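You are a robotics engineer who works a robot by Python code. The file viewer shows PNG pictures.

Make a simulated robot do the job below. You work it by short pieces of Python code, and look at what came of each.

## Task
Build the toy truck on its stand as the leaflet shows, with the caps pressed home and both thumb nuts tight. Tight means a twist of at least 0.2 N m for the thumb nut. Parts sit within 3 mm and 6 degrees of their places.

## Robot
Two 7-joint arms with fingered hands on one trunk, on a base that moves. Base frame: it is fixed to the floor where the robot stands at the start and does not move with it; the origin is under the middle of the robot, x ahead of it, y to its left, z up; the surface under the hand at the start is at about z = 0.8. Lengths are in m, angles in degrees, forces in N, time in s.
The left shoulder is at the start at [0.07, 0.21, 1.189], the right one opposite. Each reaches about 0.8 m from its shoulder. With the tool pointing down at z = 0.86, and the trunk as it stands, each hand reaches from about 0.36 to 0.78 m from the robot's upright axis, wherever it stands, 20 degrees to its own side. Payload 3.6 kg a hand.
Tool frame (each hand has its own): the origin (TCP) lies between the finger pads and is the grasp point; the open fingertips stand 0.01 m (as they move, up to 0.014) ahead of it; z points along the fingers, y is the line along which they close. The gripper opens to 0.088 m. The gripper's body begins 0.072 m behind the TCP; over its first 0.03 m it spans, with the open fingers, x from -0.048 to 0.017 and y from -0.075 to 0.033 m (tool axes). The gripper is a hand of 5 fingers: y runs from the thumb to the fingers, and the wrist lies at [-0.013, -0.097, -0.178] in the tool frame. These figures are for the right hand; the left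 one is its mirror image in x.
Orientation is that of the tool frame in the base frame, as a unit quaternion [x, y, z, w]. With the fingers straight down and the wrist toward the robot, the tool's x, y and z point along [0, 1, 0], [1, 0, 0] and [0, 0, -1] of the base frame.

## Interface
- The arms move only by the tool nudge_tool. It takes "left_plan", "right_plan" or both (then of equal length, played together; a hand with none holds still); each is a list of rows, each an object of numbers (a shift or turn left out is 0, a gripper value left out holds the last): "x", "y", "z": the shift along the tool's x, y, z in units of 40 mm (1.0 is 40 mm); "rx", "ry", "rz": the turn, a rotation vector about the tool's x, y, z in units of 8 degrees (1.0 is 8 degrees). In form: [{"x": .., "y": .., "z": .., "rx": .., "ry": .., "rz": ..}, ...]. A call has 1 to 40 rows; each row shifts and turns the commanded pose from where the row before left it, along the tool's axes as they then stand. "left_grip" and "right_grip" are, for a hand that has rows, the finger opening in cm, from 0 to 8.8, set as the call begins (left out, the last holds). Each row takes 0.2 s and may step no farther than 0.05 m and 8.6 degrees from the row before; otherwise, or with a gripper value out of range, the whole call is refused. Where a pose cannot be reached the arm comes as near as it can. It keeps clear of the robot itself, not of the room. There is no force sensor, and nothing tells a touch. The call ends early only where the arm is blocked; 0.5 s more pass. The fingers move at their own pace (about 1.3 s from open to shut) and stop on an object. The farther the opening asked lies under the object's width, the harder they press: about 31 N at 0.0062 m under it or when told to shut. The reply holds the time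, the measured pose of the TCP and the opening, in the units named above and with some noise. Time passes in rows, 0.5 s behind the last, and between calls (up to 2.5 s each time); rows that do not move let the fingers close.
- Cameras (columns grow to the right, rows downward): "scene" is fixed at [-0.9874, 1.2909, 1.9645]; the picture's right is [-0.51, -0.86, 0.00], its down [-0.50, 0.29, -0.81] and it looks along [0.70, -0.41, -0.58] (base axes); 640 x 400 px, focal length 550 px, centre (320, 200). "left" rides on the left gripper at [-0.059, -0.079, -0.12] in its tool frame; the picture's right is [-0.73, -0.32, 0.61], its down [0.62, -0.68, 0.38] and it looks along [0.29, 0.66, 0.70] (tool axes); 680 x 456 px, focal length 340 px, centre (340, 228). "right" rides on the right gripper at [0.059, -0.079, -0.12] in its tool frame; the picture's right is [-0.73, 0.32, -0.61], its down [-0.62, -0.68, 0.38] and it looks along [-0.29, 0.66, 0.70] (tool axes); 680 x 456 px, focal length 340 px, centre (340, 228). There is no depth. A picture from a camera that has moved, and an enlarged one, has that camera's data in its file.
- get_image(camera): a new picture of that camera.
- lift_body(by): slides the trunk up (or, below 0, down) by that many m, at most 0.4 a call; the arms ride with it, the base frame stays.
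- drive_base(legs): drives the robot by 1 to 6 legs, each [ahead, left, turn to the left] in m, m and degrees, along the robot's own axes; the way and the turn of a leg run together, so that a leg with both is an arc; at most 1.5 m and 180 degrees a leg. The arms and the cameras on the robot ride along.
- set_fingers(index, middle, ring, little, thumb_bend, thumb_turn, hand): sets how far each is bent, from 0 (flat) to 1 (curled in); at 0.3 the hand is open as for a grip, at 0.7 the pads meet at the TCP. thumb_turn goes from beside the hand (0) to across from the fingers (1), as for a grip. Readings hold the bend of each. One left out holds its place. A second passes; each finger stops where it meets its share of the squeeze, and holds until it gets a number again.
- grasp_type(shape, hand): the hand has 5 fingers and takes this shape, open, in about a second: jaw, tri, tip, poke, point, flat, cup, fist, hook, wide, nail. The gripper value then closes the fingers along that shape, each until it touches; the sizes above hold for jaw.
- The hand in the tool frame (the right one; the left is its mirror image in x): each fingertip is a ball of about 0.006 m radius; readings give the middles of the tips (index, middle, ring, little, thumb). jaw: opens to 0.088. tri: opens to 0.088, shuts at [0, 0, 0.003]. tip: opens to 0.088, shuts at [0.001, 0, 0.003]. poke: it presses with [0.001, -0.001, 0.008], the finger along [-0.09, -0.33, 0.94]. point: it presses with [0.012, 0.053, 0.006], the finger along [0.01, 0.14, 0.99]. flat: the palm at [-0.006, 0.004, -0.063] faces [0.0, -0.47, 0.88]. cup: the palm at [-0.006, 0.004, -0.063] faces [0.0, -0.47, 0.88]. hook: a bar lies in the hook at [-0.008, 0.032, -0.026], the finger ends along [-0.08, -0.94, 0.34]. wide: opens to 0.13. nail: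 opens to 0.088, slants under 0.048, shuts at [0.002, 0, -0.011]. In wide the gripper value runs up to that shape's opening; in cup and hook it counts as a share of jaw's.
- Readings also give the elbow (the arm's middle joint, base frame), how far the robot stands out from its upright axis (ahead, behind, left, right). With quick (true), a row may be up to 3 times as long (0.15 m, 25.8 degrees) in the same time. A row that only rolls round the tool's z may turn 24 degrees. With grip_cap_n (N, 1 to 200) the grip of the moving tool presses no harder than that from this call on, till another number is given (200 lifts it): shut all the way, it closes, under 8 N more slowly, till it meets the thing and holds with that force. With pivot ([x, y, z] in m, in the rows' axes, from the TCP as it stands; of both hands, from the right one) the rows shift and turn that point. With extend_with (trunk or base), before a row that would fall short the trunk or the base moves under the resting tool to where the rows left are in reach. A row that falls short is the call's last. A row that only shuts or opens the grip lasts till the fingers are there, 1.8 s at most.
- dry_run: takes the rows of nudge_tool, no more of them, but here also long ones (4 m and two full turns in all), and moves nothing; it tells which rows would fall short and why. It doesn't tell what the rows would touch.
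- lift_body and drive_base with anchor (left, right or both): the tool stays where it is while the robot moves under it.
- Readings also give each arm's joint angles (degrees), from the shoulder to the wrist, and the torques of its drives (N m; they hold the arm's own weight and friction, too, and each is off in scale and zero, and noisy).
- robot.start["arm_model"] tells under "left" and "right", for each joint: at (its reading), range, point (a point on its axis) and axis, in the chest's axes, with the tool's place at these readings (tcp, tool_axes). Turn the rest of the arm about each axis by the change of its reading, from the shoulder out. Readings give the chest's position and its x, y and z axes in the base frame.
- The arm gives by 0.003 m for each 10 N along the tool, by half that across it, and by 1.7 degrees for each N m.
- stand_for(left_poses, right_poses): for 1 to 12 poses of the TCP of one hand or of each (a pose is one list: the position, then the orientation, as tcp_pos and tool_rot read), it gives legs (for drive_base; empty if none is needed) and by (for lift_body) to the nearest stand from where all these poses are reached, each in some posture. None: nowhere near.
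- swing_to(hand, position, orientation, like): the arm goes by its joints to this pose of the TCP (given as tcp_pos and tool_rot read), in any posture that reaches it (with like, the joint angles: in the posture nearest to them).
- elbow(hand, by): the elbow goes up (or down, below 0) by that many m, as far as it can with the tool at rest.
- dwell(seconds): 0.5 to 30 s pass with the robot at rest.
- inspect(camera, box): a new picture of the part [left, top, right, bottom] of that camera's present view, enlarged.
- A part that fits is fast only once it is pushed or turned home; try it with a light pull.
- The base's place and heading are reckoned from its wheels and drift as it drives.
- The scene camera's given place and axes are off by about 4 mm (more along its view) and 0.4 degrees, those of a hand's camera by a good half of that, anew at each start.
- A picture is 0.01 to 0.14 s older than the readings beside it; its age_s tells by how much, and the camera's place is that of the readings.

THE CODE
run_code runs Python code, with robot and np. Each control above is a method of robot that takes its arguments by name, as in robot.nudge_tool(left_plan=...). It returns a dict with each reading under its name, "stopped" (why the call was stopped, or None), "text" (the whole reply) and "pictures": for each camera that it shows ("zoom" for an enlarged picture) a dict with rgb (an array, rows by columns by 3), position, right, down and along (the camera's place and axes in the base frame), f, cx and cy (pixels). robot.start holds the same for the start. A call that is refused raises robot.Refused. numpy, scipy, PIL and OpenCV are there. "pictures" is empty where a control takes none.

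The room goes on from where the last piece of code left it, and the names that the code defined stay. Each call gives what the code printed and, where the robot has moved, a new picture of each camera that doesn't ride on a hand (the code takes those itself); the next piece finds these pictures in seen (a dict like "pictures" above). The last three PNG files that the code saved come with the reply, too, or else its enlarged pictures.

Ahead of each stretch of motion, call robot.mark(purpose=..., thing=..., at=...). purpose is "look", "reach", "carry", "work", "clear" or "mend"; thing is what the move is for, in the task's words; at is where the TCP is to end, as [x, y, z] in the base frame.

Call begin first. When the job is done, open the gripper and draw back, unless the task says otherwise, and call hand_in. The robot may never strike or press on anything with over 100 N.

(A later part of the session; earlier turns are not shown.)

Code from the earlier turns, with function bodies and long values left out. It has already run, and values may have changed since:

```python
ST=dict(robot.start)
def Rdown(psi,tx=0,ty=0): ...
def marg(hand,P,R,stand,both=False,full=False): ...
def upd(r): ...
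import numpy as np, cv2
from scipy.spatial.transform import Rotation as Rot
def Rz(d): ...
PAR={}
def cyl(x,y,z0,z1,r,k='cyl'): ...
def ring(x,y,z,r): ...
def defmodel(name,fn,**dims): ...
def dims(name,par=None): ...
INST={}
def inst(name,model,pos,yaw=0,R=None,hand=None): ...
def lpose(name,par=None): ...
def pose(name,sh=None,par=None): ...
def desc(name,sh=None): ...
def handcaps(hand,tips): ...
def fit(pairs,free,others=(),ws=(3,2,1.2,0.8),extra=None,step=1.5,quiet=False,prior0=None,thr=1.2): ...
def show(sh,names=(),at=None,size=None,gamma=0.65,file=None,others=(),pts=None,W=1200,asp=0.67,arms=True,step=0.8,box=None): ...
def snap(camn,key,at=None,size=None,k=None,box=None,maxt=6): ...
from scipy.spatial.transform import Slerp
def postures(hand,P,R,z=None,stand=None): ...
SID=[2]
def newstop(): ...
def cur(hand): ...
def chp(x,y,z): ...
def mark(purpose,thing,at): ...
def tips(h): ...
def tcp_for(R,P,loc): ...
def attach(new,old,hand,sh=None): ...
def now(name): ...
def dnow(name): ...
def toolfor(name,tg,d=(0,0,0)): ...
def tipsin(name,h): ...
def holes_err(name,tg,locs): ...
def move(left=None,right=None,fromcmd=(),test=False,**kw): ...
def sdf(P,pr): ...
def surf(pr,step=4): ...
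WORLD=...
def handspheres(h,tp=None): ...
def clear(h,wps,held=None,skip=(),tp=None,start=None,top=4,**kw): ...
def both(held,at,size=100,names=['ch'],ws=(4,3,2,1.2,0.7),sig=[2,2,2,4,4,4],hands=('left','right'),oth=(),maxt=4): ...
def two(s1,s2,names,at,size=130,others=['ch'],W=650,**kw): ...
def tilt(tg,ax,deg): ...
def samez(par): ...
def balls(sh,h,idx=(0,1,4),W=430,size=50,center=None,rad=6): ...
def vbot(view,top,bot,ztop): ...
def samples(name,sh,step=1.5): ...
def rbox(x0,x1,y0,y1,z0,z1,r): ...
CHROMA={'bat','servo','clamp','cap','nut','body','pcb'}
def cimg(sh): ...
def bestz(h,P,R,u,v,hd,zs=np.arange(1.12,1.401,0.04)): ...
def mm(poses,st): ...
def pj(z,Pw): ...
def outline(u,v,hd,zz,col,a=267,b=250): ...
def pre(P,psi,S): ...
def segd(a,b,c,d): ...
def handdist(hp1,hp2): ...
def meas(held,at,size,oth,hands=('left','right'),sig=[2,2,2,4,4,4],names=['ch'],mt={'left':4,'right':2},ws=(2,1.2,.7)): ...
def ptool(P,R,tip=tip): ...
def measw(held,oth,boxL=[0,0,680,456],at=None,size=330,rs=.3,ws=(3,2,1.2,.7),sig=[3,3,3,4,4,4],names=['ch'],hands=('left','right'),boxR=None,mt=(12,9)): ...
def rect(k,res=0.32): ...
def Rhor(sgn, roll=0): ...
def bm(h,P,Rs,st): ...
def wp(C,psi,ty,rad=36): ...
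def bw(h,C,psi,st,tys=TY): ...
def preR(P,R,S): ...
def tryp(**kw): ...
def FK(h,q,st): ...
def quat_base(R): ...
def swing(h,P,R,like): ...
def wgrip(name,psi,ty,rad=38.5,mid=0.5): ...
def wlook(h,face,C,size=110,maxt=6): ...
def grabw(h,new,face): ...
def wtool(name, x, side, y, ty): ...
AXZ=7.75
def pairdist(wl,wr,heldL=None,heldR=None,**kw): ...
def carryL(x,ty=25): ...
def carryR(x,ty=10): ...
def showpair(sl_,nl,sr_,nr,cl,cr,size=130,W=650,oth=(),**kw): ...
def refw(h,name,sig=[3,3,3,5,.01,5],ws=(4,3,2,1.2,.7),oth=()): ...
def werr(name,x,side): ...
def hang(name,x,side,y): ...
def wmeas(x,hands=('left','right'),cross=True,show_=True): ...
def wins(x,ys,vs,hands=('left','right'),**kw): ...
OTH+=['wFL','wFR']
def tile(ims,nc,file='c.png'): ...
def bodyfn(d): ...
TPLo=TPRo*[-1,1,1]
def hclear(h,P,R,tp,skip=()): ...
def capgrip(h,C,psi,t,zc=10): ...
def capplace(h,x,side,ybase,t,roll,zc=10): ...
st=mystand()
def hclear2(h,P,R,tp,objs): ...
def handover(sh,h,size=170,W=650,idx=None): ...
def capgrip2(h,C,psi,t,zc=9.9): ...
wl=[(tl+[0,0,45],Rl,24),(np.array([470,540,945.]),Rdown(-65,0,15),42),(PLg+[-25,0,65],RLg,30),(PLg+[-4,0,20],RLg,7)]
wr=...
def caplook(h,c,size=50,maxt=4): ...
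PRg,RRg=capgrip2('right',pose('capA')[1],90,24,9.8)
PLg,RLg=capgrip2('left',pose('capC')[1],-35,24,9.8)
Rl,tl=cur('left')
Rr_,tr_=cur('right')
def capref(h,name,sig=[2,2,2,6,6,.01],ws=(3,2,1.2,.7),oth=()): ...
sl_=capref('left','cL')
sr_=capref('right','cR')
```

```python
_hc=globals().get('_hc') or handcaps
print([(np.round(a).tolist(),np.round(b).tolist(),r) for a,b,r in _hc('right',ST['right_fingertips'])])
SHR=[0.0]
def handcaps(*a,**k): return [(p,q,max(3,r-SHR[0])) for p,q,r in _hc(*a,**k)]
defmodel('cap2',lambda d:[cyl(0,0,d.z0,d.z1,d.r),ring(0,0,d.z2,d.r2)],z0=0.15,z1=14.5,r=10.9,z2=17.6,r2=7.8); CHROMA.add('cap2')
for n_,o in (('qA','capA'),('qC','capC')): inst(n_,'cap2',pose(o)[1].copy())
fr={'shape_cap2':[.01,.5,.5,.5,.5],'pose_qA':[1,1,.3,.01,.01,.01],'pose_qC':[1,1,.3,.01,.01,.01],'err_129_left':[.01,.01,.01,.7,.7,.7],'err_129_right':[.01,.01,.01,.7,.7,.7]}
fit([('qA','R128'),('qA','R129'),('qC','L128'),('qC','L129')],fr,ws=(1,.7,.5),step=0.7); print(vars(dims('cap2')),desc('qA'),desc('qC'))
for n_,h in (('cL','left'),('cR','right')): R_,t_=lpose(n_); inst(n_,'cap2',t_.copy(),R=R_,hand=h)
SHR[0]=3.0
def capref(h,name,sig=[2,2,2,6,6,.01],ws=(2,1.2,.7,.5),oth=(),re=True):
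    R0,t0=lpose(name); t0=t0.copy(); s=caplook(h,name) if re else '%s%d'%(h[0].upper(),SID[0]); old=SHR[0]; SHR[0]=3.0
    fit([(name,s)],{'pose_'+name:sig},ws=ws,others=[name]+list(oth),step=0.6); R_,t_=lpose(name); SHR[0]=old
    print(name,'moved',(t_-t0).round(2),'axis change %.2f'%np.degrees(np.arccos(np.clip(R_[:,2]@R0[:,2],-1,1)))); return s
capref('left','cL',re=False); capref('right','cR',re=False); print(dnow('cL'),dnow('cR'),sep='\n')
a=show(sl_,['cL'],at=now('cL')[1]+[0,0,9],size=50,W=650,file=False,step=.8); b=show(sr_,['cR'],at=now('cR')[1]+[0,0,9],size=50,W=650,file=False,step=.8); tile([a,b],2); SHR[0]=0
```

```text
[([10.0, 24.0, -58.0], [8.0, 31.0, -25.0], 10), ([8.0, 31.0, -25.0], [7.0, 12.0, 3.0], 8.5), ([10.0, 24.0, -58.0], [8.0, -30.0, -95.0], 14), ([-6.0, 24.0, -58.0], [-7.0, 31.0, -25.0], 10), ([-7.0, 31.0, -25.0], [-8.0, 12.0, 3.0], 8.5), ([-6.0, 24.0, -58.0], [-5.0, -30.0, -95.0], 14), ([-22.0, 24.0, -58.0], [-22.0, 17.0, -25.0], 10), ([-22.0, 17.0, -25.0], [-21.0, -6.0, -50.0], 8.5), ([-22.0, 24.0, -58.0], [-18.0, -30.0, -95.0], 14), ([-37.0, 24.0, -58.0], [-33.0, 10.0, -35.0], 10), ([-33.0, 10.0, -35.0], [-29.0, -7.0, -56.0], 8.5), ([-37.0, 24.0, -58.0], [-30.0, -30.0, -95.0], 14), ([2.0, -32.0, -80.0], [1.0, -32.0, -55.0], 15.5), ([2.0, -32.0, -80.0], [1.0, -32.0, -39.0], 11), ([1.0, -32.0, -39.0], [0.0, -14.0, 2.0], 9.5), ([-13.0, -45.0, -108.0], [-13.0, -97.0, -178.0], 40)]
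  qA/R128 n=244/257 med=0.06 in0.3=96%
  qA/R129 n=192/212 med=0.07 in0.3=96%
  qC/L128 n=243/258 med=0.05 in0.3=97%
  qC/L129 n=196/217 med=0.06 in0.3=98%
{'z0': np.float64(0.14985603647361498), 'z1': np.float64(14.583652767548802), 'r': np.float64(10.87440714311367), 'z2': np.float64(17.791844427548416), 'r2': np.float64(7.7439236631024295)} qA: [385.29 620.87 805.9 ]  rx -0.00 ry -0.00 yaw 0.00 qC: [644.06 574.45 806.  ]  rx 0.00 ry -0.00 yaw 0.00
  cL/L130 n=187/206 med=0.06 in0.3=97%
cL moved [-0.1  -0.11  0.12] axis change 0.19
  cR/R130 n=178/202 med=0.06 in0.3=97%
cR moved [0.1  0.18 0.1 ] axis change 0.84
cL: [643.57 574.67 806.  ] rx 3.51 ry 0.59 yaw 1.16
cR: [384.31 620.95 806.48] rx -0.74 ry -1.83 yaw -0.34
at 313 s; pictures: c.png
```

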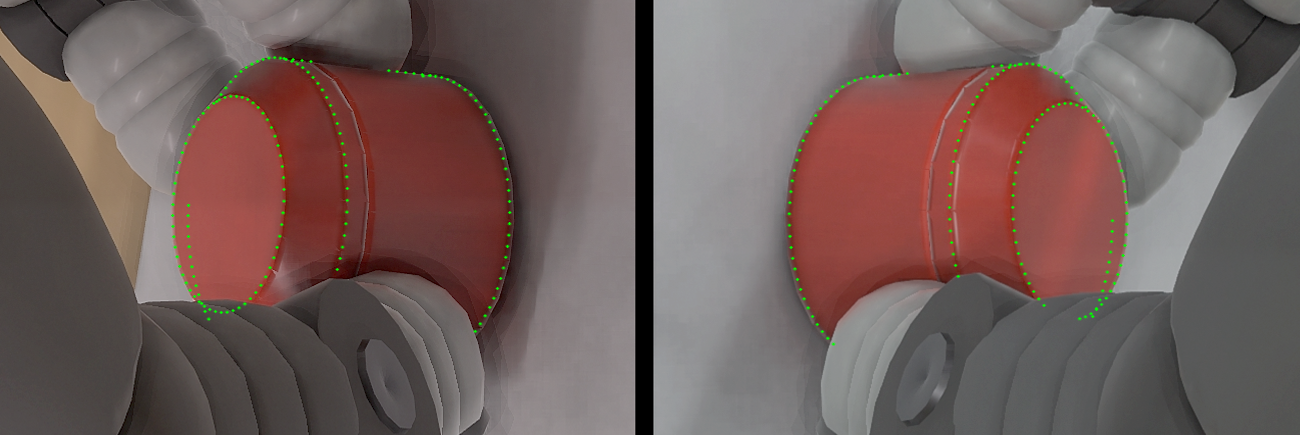

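```python
def ctool(name,x,side,yb,roll,d=(0,0,0)):
    Rc,tc=pose('ch'); Rl,tl=lpose(name); R0=Rc@Rot.from_euler('x',-90*side,degrees=True).as_matrix(); c=Rc@np.array([x,side*yb,AXZ])+tc+d
    yt=(R0@Rl.T)[:,1]; a=np.degrees(np.arctan2(-yt[2],yt[0])); Rw=Rot.from_rotvec(Rc[:,1]*np.radians(roll-a)).as_matrix()@R0
    R=Rw@Rl.T; return c-R@tl,R
def cerr(name,x,side):
    Rc,tc=pose('ch'); R_,t_=now(name); o=[]
    for l in (0,12): p=Rc.T@(R_@[0,0,l]+t_-tc); o.append([round(p[0]-x,2),round(side*p[1],2),round(p[2]-AXZ,2)])
    print(name,'base (du,|y|,dz)',np.array(o[0]),'bottom of hole',np.array(o[1]))
ROL={'left':20,'right':22}
PR1,RR1=ctool('cR',92,-1,126,ROL['right']); PL1,RL1=ctool('cL',92,1,126,ROL['left'])
print(PR1,RR1.round(2),postures('right',PR1,RR1)); print(PL1,postures('left',PL1,RL1))
Rl,tl=cur('left'); Rr_,tr_=cur('right'); sr=Slerp([0,1],Rot.from_matrix([Rr_,RR1])); sl=Slerp([0,1],Rot.from_matrix([Rl,RL1]))
wr=[(tr_+[0,0,30],Rr_,18),(np.array([400,520,930.]),sr(0.05).as_matrix()),(np.array([450,330,985.]),sr(0.2).as_matrix()),(np.array([490,160,975.]),sr(0.55).as_matrix()),(PR1+[0,-22,40],RR1),(PR1,RR1,14)]
wl=[(tl+[-3,0,30],Rl,8),(tl+[-25,-5,75],Rl,10),(PL1+[25,60,35],sl(0.75).as_matrix()),(PL1+[0,14,0],RL1),(PL1,RL1,8)]
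clear('left',wl,held='cL',skip=['table'],wmax=8); clear('right',wr,held='cR',skip=['table'],wmax=8); print(pairdist(wl,wr,wmax=8)); print(tryp(left=wl,right=wr,wmax=8))
for h,n_,sd in (('left','cL',1),('right','cR',-1)): clear(h,[],start=ctool(n_,92,sd,108,ROL[h])[::-1],top=3)
```

```text
[511.2613 123.4848 862.4097] [[ 0.35  0.93 -0.12]
 [ 0.37 -0.02  0.93]
 [ 0.86 -0.37 -0.35]] m29 q[-13, 53, -9, 69, 135, -51, -13] el[115, -30, 1118]
      m19 q[48, 70, -116, 69, -144, -48, -58] el[218, -68, 1212]
      m36 q[29, 71, -88, 69, 20, 44, 131] el[191, -70, 1198]
[511.0823 401.1192 863.5688] m44 q[41, 21, -89, 77, 54, -5, 86] el[325, 716, 1088]
      m33 q[57, 18, -114, 77, -68, -11, -133] el[372, 703, 1135]
      m44 q[38, 21, -83, 77, -115, 9, -110] el[312, 715, 1077]
      m39 q[53, 20, -108, 77, 118, 7, 37] el[362, 709, 1123]
clear: cL-ch 9.3 @78/78 ; hand-ch 11.5 @78/78 [-7.0, 12.0, 3.0]; cL-wRL 11.6 @78/78 ; hand-wRL 13.6 @78/78 [-7.0, 12.0, 3.0]
clear: cR-ch 8.9 @89/90 ; hand-ch 10.8 @90/90 [7.0, 12.0, 3.0]; cR-wRR 11.6 @90/90 ; hand-wRR 13.3 @90/90 [7.0, 12.0, 3.0]
[96, 94, 90, 77, 62, 55, 57, 62, 71, 91, 114, 136, 161, 186, 213, 242, 271, 296, 318, 323, 320, 317, 314, 312, 308, 301, 287, 272, 261, 255]
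OK n=30 
clear: hand-wRL -4.4 @1/1 [-7.0, 12.0, 3.0]; hand-ch 3.9 @1/1 [9.0, 12.0, 3.0]; hand-table 34.0 @1/1 [34.0, 12.0, -33.0]
clear: hand-wRR -4.7 @1/1 [7.0, 12.0, 3.0]; hand-ch 3.2 @1/1 [7.0, 12.0, 3.0]; hand-table 31.7 @1/1 [-37.0, 24.0, -58.0]
at 313 s; pictures: scene
```

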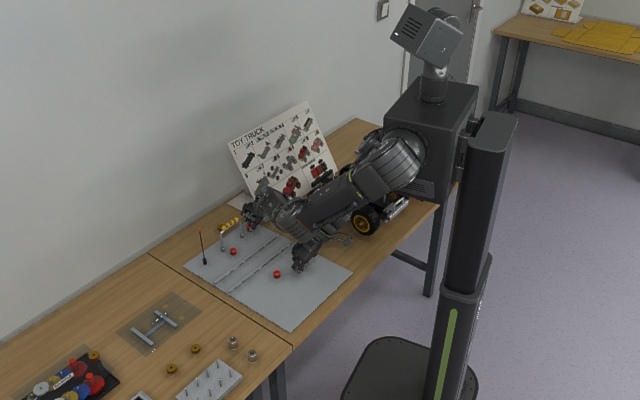

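```python
mark('carry','red caps',ctool('cR',92,-1,108,ROL['right'])[0])
move(left=wl,right=wr,wmax=8)
WN={(92,1):'wRL',(92,-1):'wRR',(-92,1):'wFL',(-92,-1):'wFR'}
def cmeas(x,hands=('left','right'),wide=True):
    N={'left':'cL','right':'cR'}; sd={'left':1,'right':-1}; ims=[]
    for h in hands:
        s=capref(h,N[h]); k='err_%d_%s'%(SID[0],h); wf=WN[x,sd[h]]+'f'
        sw=s+'w'; snap(h,sw,at=chp(x,sd[h]*110,AXZ),size=110,maxt=6)
        fit([(wf,sw),('ch',sw)],{k:[.1,.1,.1,2,2,2]},ws=(3,2,1.2,.7),others=[N[h],wf]+[o for o in OTH if o!=WN[x,sd[h]]]); print(k,PAR[k].round(2)); cerr(N[h],x,sd[h])
        ims.append(show(sw,[N[h],wf,'ch'],at=chp(x,sd[h]*120,AXZ),size=90,W=680,asp=.85,file=False,step=1.2))
    tile(ims,len(ims))
for (x,sd),n_ in WN.items():
    R_=pose('ch')[0]@(np.eye(3) if sd<0 else Rz(180)); inst(n_+'f','wface',chp(x,sd*94.3,AXZ-0.4),R=R_)
cmeas(92)
```

```text
left rows 30 at [512.5 402.5 862.4] off [ 1.4  1.4 -1.2] deg [0.5  0.06 0.41] w 15.1 q [19.1, 13.8, -52.1, 77.2, 66.0, -27.7, 43.7]
right rows 30 at [513.2 124.6 862.8] off [1.9 1.1 0.4] deg [-0.25 -0.31  0.28] w 13.6 q [-14.2, 46.3, 1.3, 70.0, 122.0, -54.9, -7.3]
stop 131 t 320.8 chest z 1.3097
  cL/L131 n=176/190 med=0.07 in0.3=93%
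cL moved [ 1.72 -0.61  0.29] axis change 5.88
  wRLf/L131w n=364/367 med=0.03 in0.3=99%
  ch/L131w n=54/65 med=0.11 in0.3=96%
err_131_left [-0.03  0.02 -0.05 -0.56 -0.18 -0.54]
cL base (du,|y|,dz) [ -0.26 127.58  -3.22] bottom of hole [ -0.   139.51  -1.94]
  cR/R131 n=229/234 med=0.06 in0.3=94%
cR moved [-0.45 -0.67 -0.47] axis change 10.61
  wRRf/R131w n=348/352 med=0.03 in0.3=98%
  ch/R131w n=78/85 med=0.15 in0.3=88%
err_131_right [-0.    0.01 -0.03 -0.09 -0.76 -0.35]
cR base (du,|y|,dz) [  1.04 126.24  -0.02] bottom of hole [  2.01 138.02   2.04]
at 321 s; pictures: scene, c.png
```

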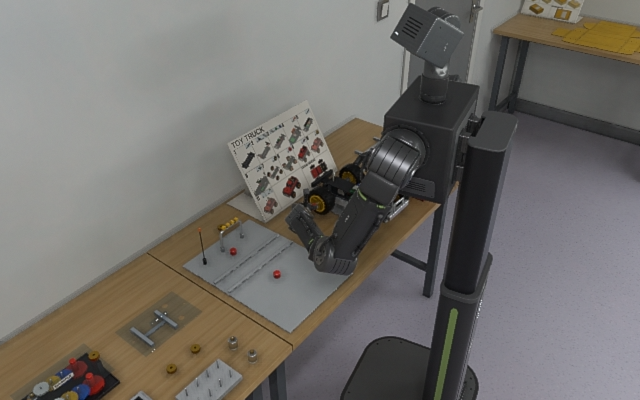

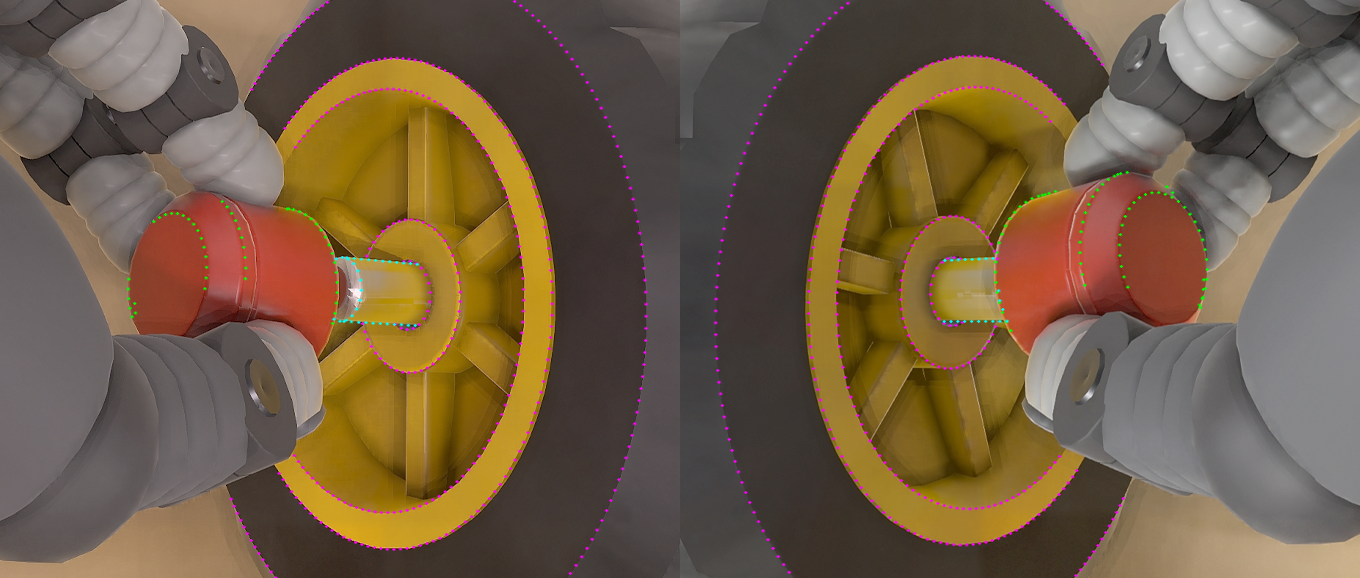

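```python
wl=[(*ctool('cL',92,1,122,ROL['left']),4)]; wr=[(*ctool('cR',92,-1,122,ROL['right']),4)]
clear('right',wr,skip=['wRR','ch'],top=2); clear('left',wl,skip=['wRL','ch'],top=2)
move(left=wl,right=wr,wmax=5)
cmeas(92)
```

```text
clear: hand-bo 15.8 @6/6 [-13.0, -97.0, -178.0]; hand-table 18.4 @6/6 [-37.0, 24.0, -58.0]
clear: hand-table 27.5 @6/6 [37.0, 24.0, -58.0]; hand-rbA 81.1 @6/6 [-7.0, 11.0, 2.0]
left rows 4 at [513.  397.6 864.7] off [1.1 0.5 1. ] deg [-0.09 -0.06 -0.08] w 15.0 q [18.5, 13.0, -51.9, 73.9, 81.9, -24.3, 30.7]
right rows 4 at [511.2 128.  861.2] off [ 0.2 -0.   0.9] deg [ 0.07  0.28 -0.16] w 13.9 q [-13.0, 40.9, 4.2, 64.0, 127.8, -59.9, -9.7]
stop 132 t 322.3 chest z 1.3093
  cL/L132 n=177/191 med=0.07 in0.3=92%
cL moved [0.06 0.07 0.01] axis change 0.39
  wRLf/L132w n=320/320 med=0.03 in0.3=100%
  ch/L132w n=105/112 med=0.10 in0.3=89%
err_132_left [-0.02  0.02 -0.11 -0.32 -0.06 -0.18]
cL base (du,|y|,dz) [  0.74 122.45   0.79] bottom of hole [  0.75 134.45   0.84]
  cR/R132 n=231/234 med=0.05 in0.3=96%
cR moved [-0.1   0.1  -0.19] axis change 3.32
  wRRf/R132w n=315/315 med=0.03 in0.3=99%
  ch/R132w n=204/212 med=0.16 in0.3=74%
err_132_right [ 0.04  0.01  0.09 -0.72  0.07 -0.73]
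cR base (du,|y|,dz) [ -0.46 122.16   0.06] bottom of hole [ -0.63 134.14   0.72]
at 322 s; pictures: scene, c.png
```

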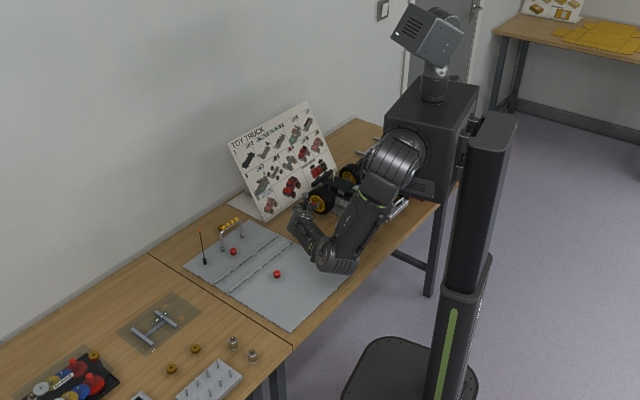

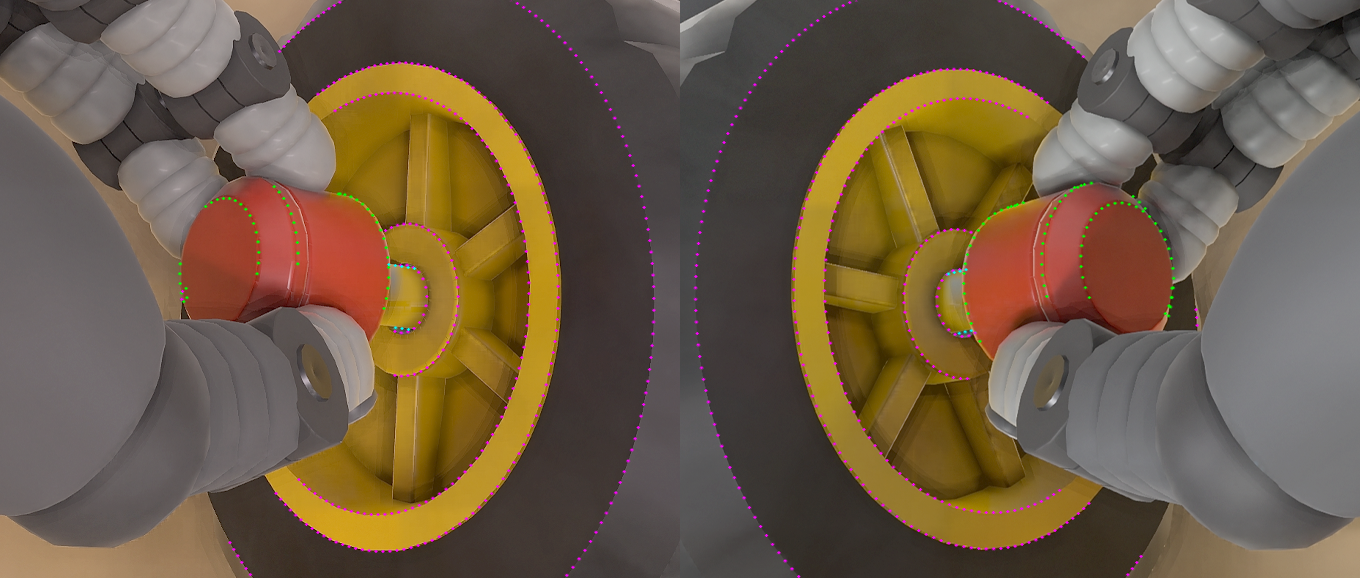

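```python
def cshift(name,x,side,yb,l=2.0):
    # keep the hand's orientation, put the cap's mouth on the axle
    h=INST[name]['hand']; Rt,tt=cur(h); R_,t_=now(name); return tt+chp(x,side*(yb+l),AXZ)-(t_+R_@[0,0,l]),Rt
move(left=[(*cshift('cL',92,1,121.3),1.2),(*cshift('cL',92,1,114),3)],right=[(*cshift('cR',92,-1,121.3),1.0),(*cshift('cR',92,-1,114),3)],ease=False,smooth=0.1)
cmeas(92)
```

```text
left rows 4 at [511.  388.3 863.8] off [-0.9 -0.8 -0. ] deg [-0.   -0.02  0.01] w 15.0 q [18.4, 12.1, -52.4, 73.6, 80.5, -23.8, 31.8]
right rows 4 at [510.8 135.8 861. ] off [-0.2 -0.5  0.7] deg [-0.03  0.06 -0.05] w 13.9 q [-13.3, 40.5, 3.9, 65.5, 127.3, -58.7, -9.0]
stop 133 t 323.6 chest z 1.3093
  cL/L133 n=185/193 med=0.06 in0.3=90%
cL moved [-0.18 -0.1  -0.33] axis change 0.18
  wRLf/L133w n=279/279 med=0.03 in0.3=100%
  ch/L133w n=68/72 med=0.09 in0.3=97%
err_133_left [-0.01  0.02 -0.05  0.28  1.03  0.16]
cL base (du,|y|,dz) [ -0.62 114.54   0.44] bottom of hole [ -0.59 126.54   0.53]
  cR/R133 n=229/235 med=0.06 in0.3=97%
cR moved [0.13 0.01 0.07] axis change 0.77
  wRRf/R133w n=281/281 med=0.03 in0.3=98%
  ch/R133w n=167/180 med=0.14 in0.3=77%
err_133_right [ 0.05  0.03  0.04  0.44 -0.37 -0.29]
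cR base (du,|y|,dz) [  0.35 114.75   0.43] bottom of hole [  0.18 126.74   0.92]
at 324 s; pictures: scene, c.png
```

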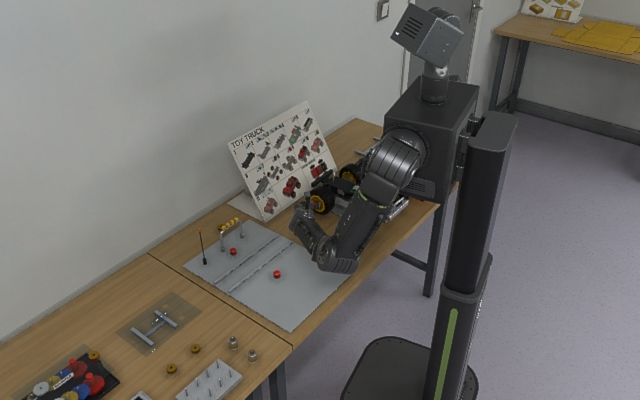

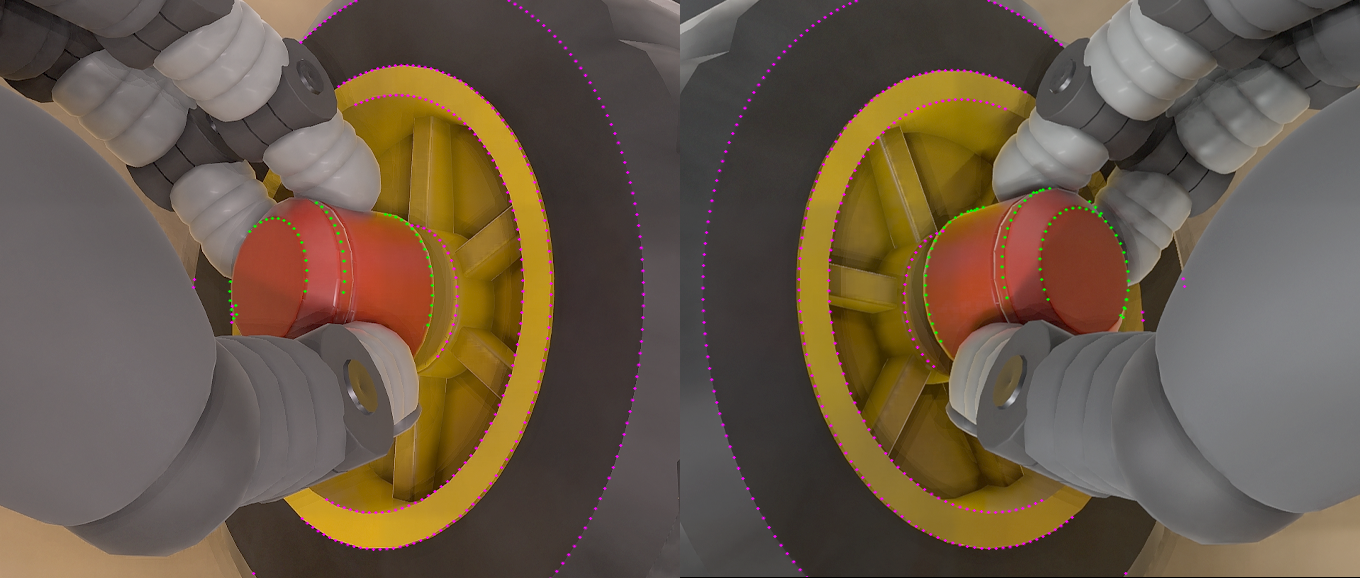

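```python
mark('work','red caps',cshift('cR',92,-1,108)[0])
move(left=[(*cshift('cL',92,1,102),3)],right=[(*cshift('cR',92,-1,102),3)],lg=0,rg=0,cap=30,hold=1)
cmeas(92); tipsin('cL','left'); tipsin('cR','right')
```

```text
left rows 7 at [512.6 382.7 864.5] off [0.7 5.8 1. ] deg [0.17 0.08 0.38] w 12.0 q [18.7, 11.2, -52.7, 73.1, 78.4, -23.4, 33.7]
right rows 7 at [510.5 143.4 860.5] off [-0.4 -4.7  0.4] deg [-0.19 -0.02 -0.24] w 10.9 q [-13.8, 40.0, 3.7, 67.1, 126.6, -57.1, -8.1]
stop 134 t 325.2 chest z 1.3105
  cL/L134 n=165/207 med=0.07 in0.3=90%
cL moved [ 1.59  0.43 -1.42] axis change 5.58
  wRLf/L134w n=262/263 med=0.05 in0.3=100%
  ch/L134w n=35/42 med=0.14 in0.3=80%
err_134_left [ 0.04 -0.01 -0.12 -0.48  0.74  0.01]
cL base (du,|y|,dz) [  0.21 110.39  -0.23] bottom of hole [ -0.18 122.32   1.  ]
  cR/R134 n=204/237 med=0.08 in0.3=95%
cR moved [-0.3   1.27 -3.52] axis change 3.17
  wRRf/R134w n=251/251 med=0.04 in0.3=98%
  ch/R134w n=142/155 med=0.22 in0.3=76%
err_134_right [ 0.   -0.01 -0.13 -1.25  0.28  0.05]
cR base (du,|y|,dz) [ -0.29 109.98   0.21] bottom of hole [ -0.92 121.91   1.28]
left tips tool [[-8.0, 9.2, 1.9], [4.1, 13.4, 1.9], [21.8, -3.5, -55.0], [0.0, -14.8, 1.8]] bend [0.69, 0.64, 1.0, 1.0, 0.62, 1.0]
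tips in cL [[2.3, -13.8, 7.2], [12.6, -6.5, 9.4], [-12.9, 6.3, 9.3]]
right tips tool [[6.0, 14.9, 3.9], [-11.9, 7.5, 1.1], [-20.6, -4.0, -55.2], [-0.7, -12.3, 1.1]] bend [0.62, 0.7, 1.0, 1.0, 0.62, 1.0]
tips in cR [[-3.3, 14.7, 3.3], [14.0, 7.4, 8.8], [2.7, -12.3, 8.3]]
at 325 s; pictures: scene, c.png
```

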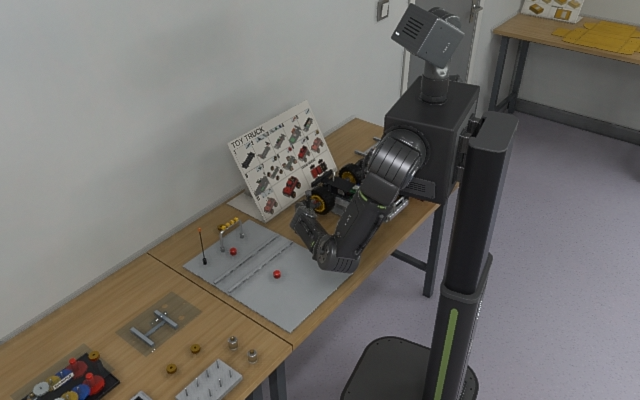

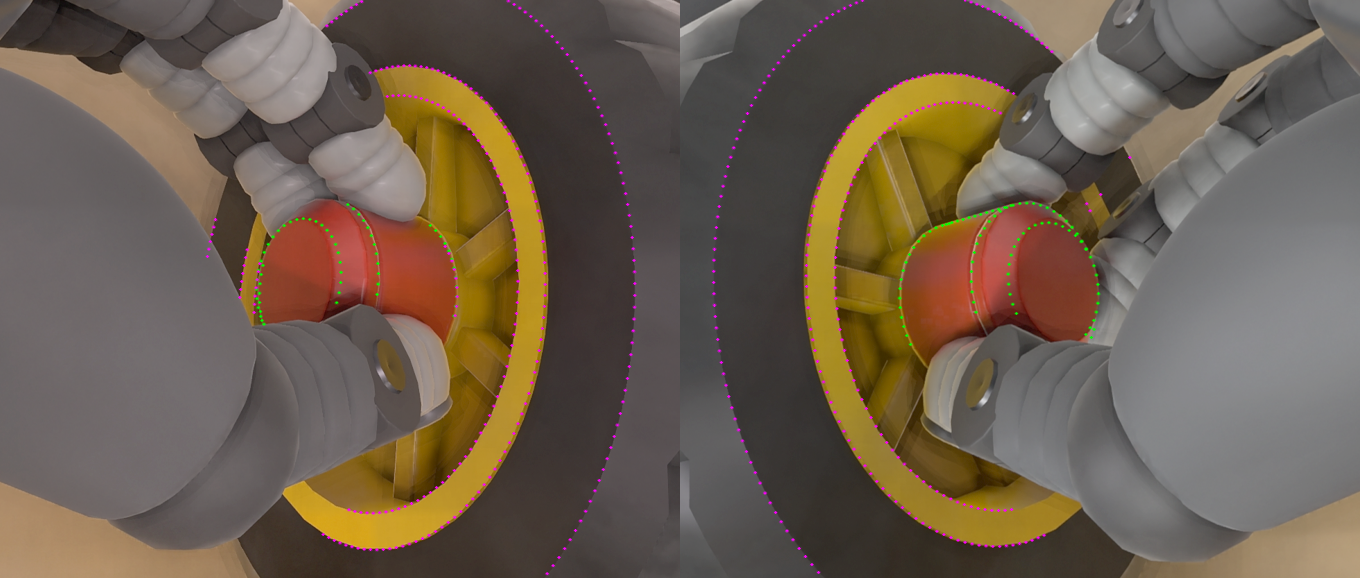

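```python
mark('clear','red caps',cur('right')[1]+[0,-25,0])
Rl,tl=cur('left'); Rr_,tr_=cur('right')
# ease the push while opening, then draw straight back
move(left=[(tl,Rl)],right=[(tr_,Rr_)],lg=30,rg=30,fromcmd=['left','right'],hold=2)
move(left=[(tl+[0,26,3],Rl,10)],right=[(tr_+[0,-26,5],Rr_,10)],fromcmd=['left','right'])
CN={(92,1):'kRL',(92,-1):'kRR',(-92,1):'kFL',(-92,-1):'kFR'}
def kmeas(x,hands=('left','right'),init=109.5,fresh=True):
    sd={'left':1,'right':-1}; ims=[]
    for h in hands:
        k='err_%d_%s'%(SID[0],h); wf=WN[x,sd[h]]+'f'; n_=CN[x,sd[h]]
        if fresh or n_ not in INST: inst(n_,'cap2',chp(x,sd[h]*init,AXZ),R=pose('ch')[0]@Rot.from_euler('x',-90*sd[h],degrees=True).as_matrix())
        sw='%s%dw'%(h[0].upper(),SID[0]); snap(h,sw,at=chp(x,sd[h]*112,AXZ),size=105,maxt=9)
        fit([(wf,sw),('ch',sw)],{k:[.1,.1,.1,2,2,2]},ws=(3,2,1.2,.7),others=[n_,wf]+[o for o in OTH if o!=WN[x,sd[h]]],quiet=True); print(k,PAR[k].round(2))
        fit([(n_,sw)],{'pose_'+n_:[.3,3,.3,3,3,3]},ws=(2.5,1.5,1,.6),others=[n_],step=.6); cerr(n_,x,sd[h])
        ims.append(show(sw,[n_,wf],at=chp(x,sd[h]*116,AXZ),size=65,W=680,asp=.8,file=False,step=1.0))
    tile(ims,len(ims))
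kmeas(92)
```

```text
left rows 3 at [512.1 382.5 865. ] off [-0.1 -0.9  0.5] deg [-0.05  0.1   0.04] w 30.8 q [18.5, 11.5, -52.8, 73.9, 77.4, -23.3, 34.8]
right rows 3 at [509.9 144.1 861.9] off [0.6 0.4 1.3] deg [-0.01  0.12  0.04] w 30.3 q [-14.7, 40.1, 4.1, 68.2, 126.6, -56.7, -7.8]
stop 135 t 326.3 chest z 1.3088
left rows 5 at [513.  408.9 867.8] off [ 0.8 -0.5  0.3] deg [0.02 0.14 0.07] w 30.5 q [18.2, 14.5, -51.1, 75.4, 81.5, -25.1, 31.6]
right rows 5 at [507.9 118.8 866.5] off [-1.4  1.1  1. ] deg [-0.01  0.1   0.04] w 30.3 q [-14.0, 41.5, 5.7, 64.3, 127.7, -60.7, -9.2]
stop 136 t 327.9 chest z 1.3088
err_136_left [ 0.02 -0.   -0.07 -0.65  0.22 -1.1 ]
  kRL/L136w n=234/234 med=0.07 in0.3=92%
kRL base (du,|y|,dz) [  0.02 110.2    0.1 ] bottom of hole [ -0.1  122.18   0.67]
err_136_right [-0.11 -0.04  0.04 -0.02  0.85 -0.77]
  kRR/R136w n=258/258 med=0.06 in0.3=100%
kRR base (du,|y|,dz) [  0.14 109.49   0.22] bottom of hole [  0.19 121.49   0.44]
at 328 s; pictures: scene, c.png
```

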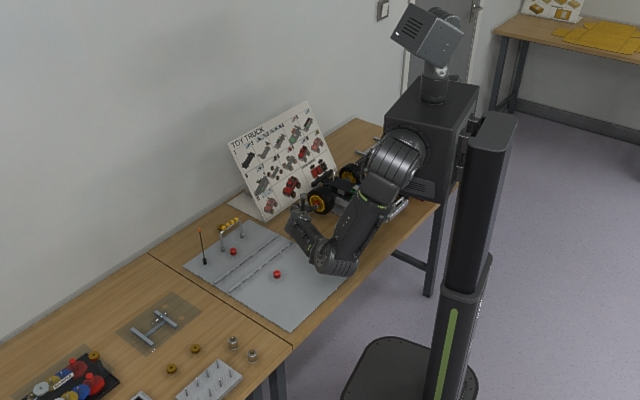

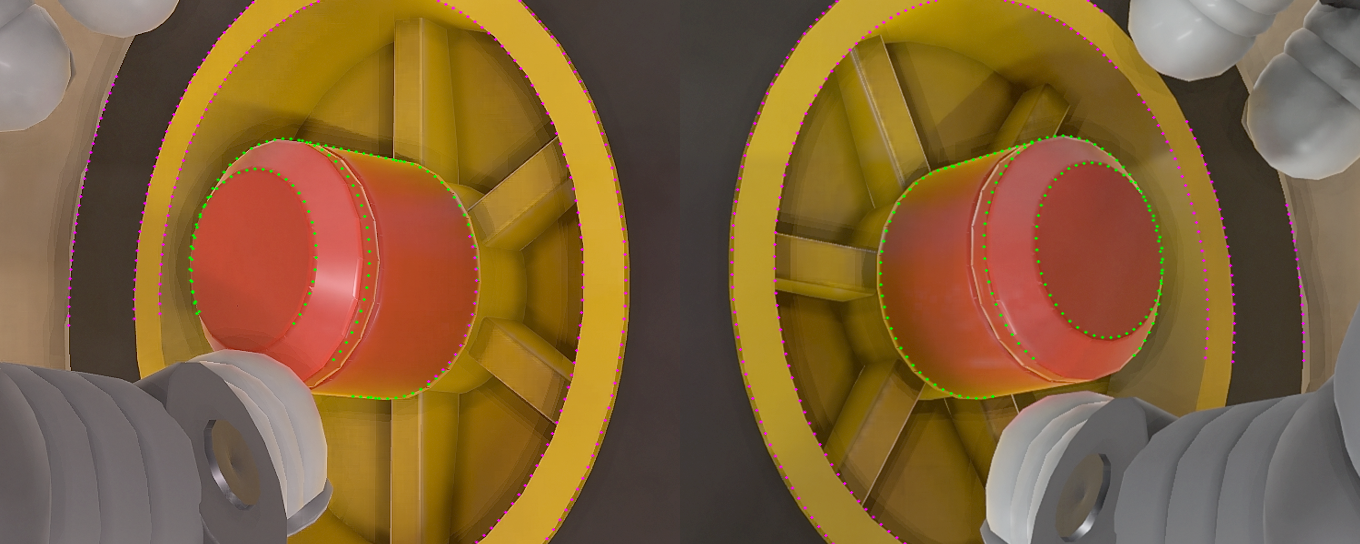

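```python
inst('kRL','cap2',chp(92,109.5,AXZ),R=pose('ch')[0]@Rot.from_euler('x',-90,degrees=True).as_matrix()); fit([('kRL','L136w')],{'pose_kRL':[.3,3,.3,1,1,1]},ws=(.8,.6),others=['kRL'],step=.6); cerr('kRL',92,1)
upd(robot.grasp_type(shape='poke',hand='left')); upd(robot.grasp_type(shape='poke',hand='right')); newstop(); tips('left'); tips('right')
def pokepose(h,x,side,ytop,R=None):
    R=cur(h)[0] if R is None else R; tp=np.array(ST[h+'_fingertips'][0])*1000
    return tcp_for(R,chp(x,side*(ytop+6),AXZ),tp),R
PL,RL=pokepose('left',92,1,127.3); PR,RR=pokepose('right',92,-1,127.3); print(PL-cur('left')[1],PR-cur('right')[1],RL[:,2],RR[:,2])
clear('left',[(PL,RL)],top=3); clear('right',[(PR,RR)],top=3)
kmeas(92,fresh=False)
```

```text
kRL/L136w n=233/233 med=0.06 in0.3=95%
kRL base (du,|y|,dz) [  0.03 109.9    0.09] bottom of hole [  0.06 121.89   0.25]
left tips tool [[-1.7, 0.1, 1.9], [8.6, -2.9, -38.8], [20.9, -6.2, -46.1], [-4.7, -3.2, -33.9]] bend [0.71, 0.93, 0.95, 0.96, 1.0, 1.0]
right tips tool [[2.2, 3.7, 3.9], [-7.2, -3.0, -37.4], [-21.3, -6.3, -39.6], [10.1, 0.7, -32.3]] bend [0.69, 0.91, 0.91, 0.91, 1.0, 0.92]
[ -2.8945 -10.6809  -7.4335] [-2.3603  7.3358 -4.3492] [-0.0512 -0.9614 -0.2705] [-0.0418  0.9804 -0.1926]
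clear: hand-ch 7.3 @3/3 [-2.0, 0.0, 2.0]; hand-wRL 12.7 @3/3 [-2.0, 0.0, 2.0]; hand-table 24.3 @3/3 [37.0, 24.0, -58.0]
clear: hand-ch 7.3 @3/3 [2.0, 4.0, 4.0]; hand-bo 12.4 @3/3 [-13.0, -97.0, -178.0]; hand-wRR 12.6 @3/3 [2.0, 4.0, 4.0]
err_137_left [ 0.03 -0.   -0.08 -0.66  0.26 -1.12]
  kRL/L137w n=254/254 med=0.05 in0.3=89%
kRL base (du,|y|,dz) [  0.05 110.14   0.14] bottom of hole [ -0.11 122.13   0.59]
err_137_right [-0.04 -0.01  0.05 -1.46  1.47 -0.41]
  kRR/R137w n=226/238 med=0.06 in0.3=99%
kRR base (du,|y|,dz) [  0.12 109.61   0.35] bottom of hole [  0.11 121.6    0.54]
at 331 s; pictures: scene, c.png
```

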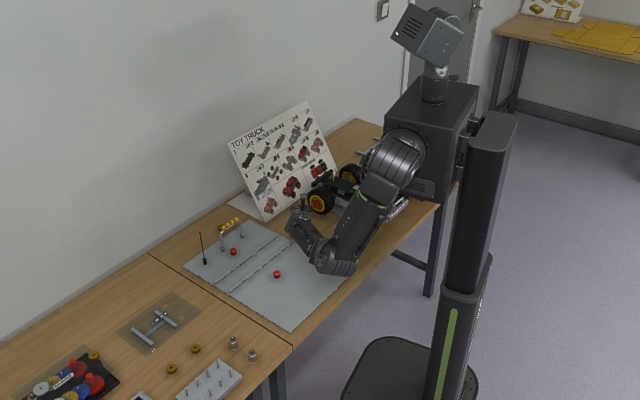

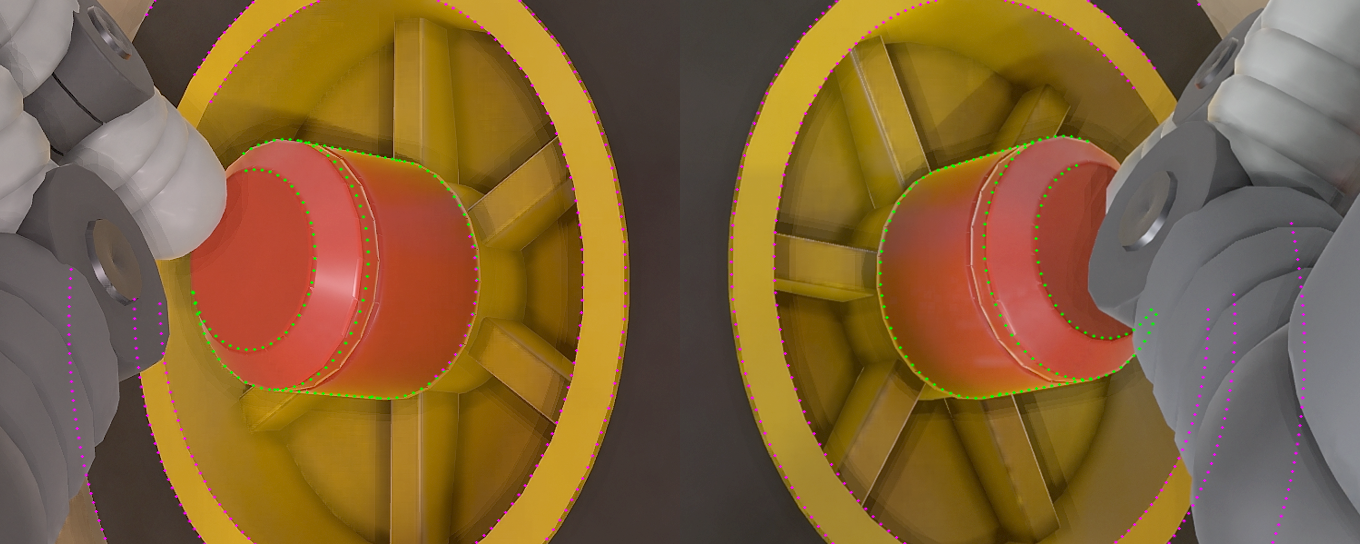

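```python
def pokepose(h,x,side,ytop,R=None):
    R=cur(h)[0] if R is None else R; tp=np.array([1.5 if h=='right' else -1.5,0.0,2.0])
    return tcp_for(R,chp(x,side*(ytop+6),AXZ),tp),R
PL,RL=pokepose('left',92,1,127.6); PR,RR=pokepose('right',92,-1,127.3)
mark('work','red caps',PR)
move(left=[(PL+[0,3,0],RL,6),(PL,RL,3),(PL+[0,-13,0],RL,4)],right=[(PR+[0,-3,0],RR,6),(PR,RR,3),(PR+[0,13,0],RR,4)],hold=1,ease=False)
kmeas(92,fresh=False); print(tips('left')[0]-chp(92,0,AXZ),tips('right')[0]-chp(92,0,AXZ))
```

```text
left rows 7 at [513.3 399.2 861.2] off [ 2.9 13.8  0.6] deg [0.42 0.06 0.56] w 0.2 q [17.9, 13.0, -51.6, 74.2, 79.4, -23.9, 32.6]
right rows 7 at [513.7 126.5 861.2] off [  3.4 -13.5   0.8] deg [-0.05  0.05 -0.56] w 0.0 q [-13.2, 40.5, 5.1, 64.6, 126.6, -59.2, -8.6]
stop 138 t 333.2 chest z 1.3106
err_138_left [ 0.02 -0.   -0.13 -0.16 -0.55 -1.74]
  kRL/L138w n=225/225 med=0.05 in0.3=85%
kRL base (du,|y|,dz) [  0.05 110.23   0.12] bottom of hole [ -0.17 122.21   0.76]
err_138_right [-0.01  0.02 -0.   -1.26  0.8  -1.56]
  kRR/R138w n=202/203 med=0.05 in0.3=100%
kRR base (du,|y|,dz) [  0.13 109.63   0.5 ] bottom of hole [  0.15 121.63   0.63]
left tips tool [[-3.5, -3.7, 1.0], [8.6, -2.9, -38.8], [20.9, -6.2, -46.1], [-5.2, -3.8, -33.4]] bend [0.72, 0.93, 0.95, 0.96, 1.0, 1.0]
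right tips tool [[2.8, -3.9, 1.3], [-7.0, -3.2, -39.5], [-22.3, -6.3, -47.3], [5.1, -3.0, -34.0]] bend [0.72, 0.93, 0.95, 0.96, 1.0, 1.0]
[  0.0414 134.0033   2.1994] [  -0.8756 -133.2308    1.995 ]
at 333 s; pictures: scene, c.png
```

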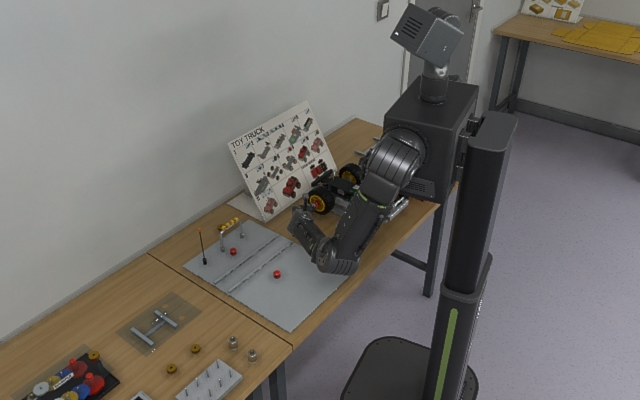

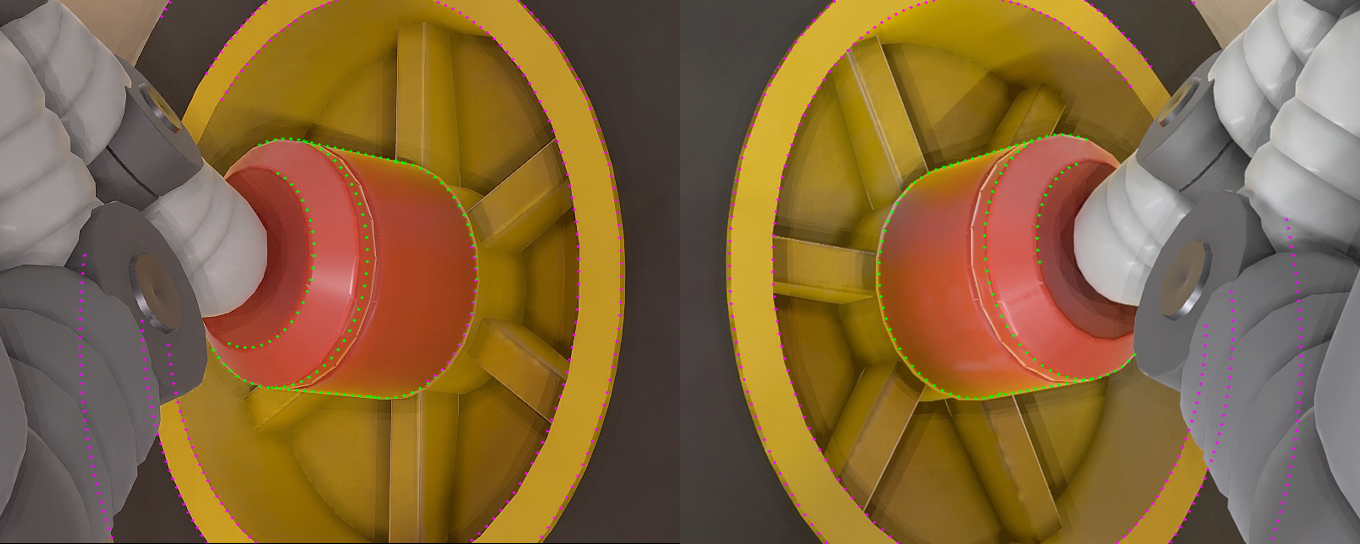

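```python
WORLD+=['kRL','kRR']
TPtip=np.array([[0,15,3],[-7.5,-2.5,-45],[-20.7,-6,-52],[-32,-9,-52],[0,-15.5,2]])/1000
for t in (40,45,50):
    print(t,[(psi,int(marg('right',capgrip2('right',pose('capB')[1],psi,t)[0]/1000,capgrip2('right',pose('capB')[1],psi,t)[1],st)),hclear('right',*capgrip2('right',pose('capB')[1],psi,t),TPtip,skip=['capB'])) for psi in (75,90,105,120)])
    print('   ',[(roll,int(min(marg('right',capplace('right',-92,-1,y,t,roll)[0]/1000,capplace('right',-92,-1,y,t,roll)[1],st) for y in (108,126))),hclear2('right',*capplace('right',-92,-1,126,t,roll),TPtip,['bo'])[0][0]) for roll in (-20,-10,0,10)])
print(postures('right',*capgrip2('right',pose('capB')[1],100,45))); print(postures('right',*capplace('right',-92,-1,126,45,-5)))
print([(psi,int(marg('left',capgrip2('left',pose('capD')[1],psi,24)[0]/1000,capgrip2('left',pose('capD')[1],psi,24)[1],st)),hclear('left',*capgrip2('left',pose('capD')[1],psi,24),TPLo,skip=['capD','table'])) for psi in (-70,-80,-90)])
```

```text
40 [(75, 11, (3.7, 'table')), (90, 18, (3.7, 'table')), (105, 22, (3.7, 'table')), (120, 25, (3.7, 'table'))]
    [(-20, 20, 10.0), (-10, 25, 8.3), (0, 34, 6.6), (10, 19, 4.5)]
45 [(75, 9, (3.7, 'table')), (90, 17, (3.7, 'table')), (105, 22, (3.7, 'table')), (120, 26, (3.7, 'table'))]
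    [(-20, 20, 13.4), (-10, 21, 11.7), (0, 28, 10.0), (10, 18, 8.3)]
50 [(75, 8, (3.7, 'table')), (90, 16, (3.7, 'table')), (105, 22, (3.7, 'table')), (120, 26, (3.7, 'table'))]
    [(-20, 20, 17.2), (-10, 19, 15.6), (0, 18, 13.8), (10, 18, 12.0)]
m21 q[32, -2, -91, 71, -19, -38, 9] el[291, 246, 1051]
      m3 q[19, -4, -72, 71, 161, 33, 165] el[235, 256, 1025]
      m2 q[35, -2, -96, 71, 162, 39, -166] el[304, 247, 1060]
m18 q[-48, 11, 37, 103, 102, -58, -41] el[-76, 131, 1093]
      m29 q[-37, 84, -50, 103, -112, -48, -143] el[112, -95, 1256]
      m18 q[-48, 11, 37, 103, -78, 58, 139] el[-76, 131, 1093]
      m29 q[-37, 84, -50, 103, 68, 48, 37] el[112, -95, 1256]
      m16 q[143, 96, 130, 103, -112, -48, -143] el[112, -95, 1256]
      m16 q[143, 96, 130, 103, 68, 48, 37] el[112, -95, 1256]
[(-70, 55, (5.4, 'roll')), (-80, 45, (8.7, 'roll')), (-90, 35, (11.7, 'roll'))]
at 333 s; pictures: none, as the robot has not moved
```

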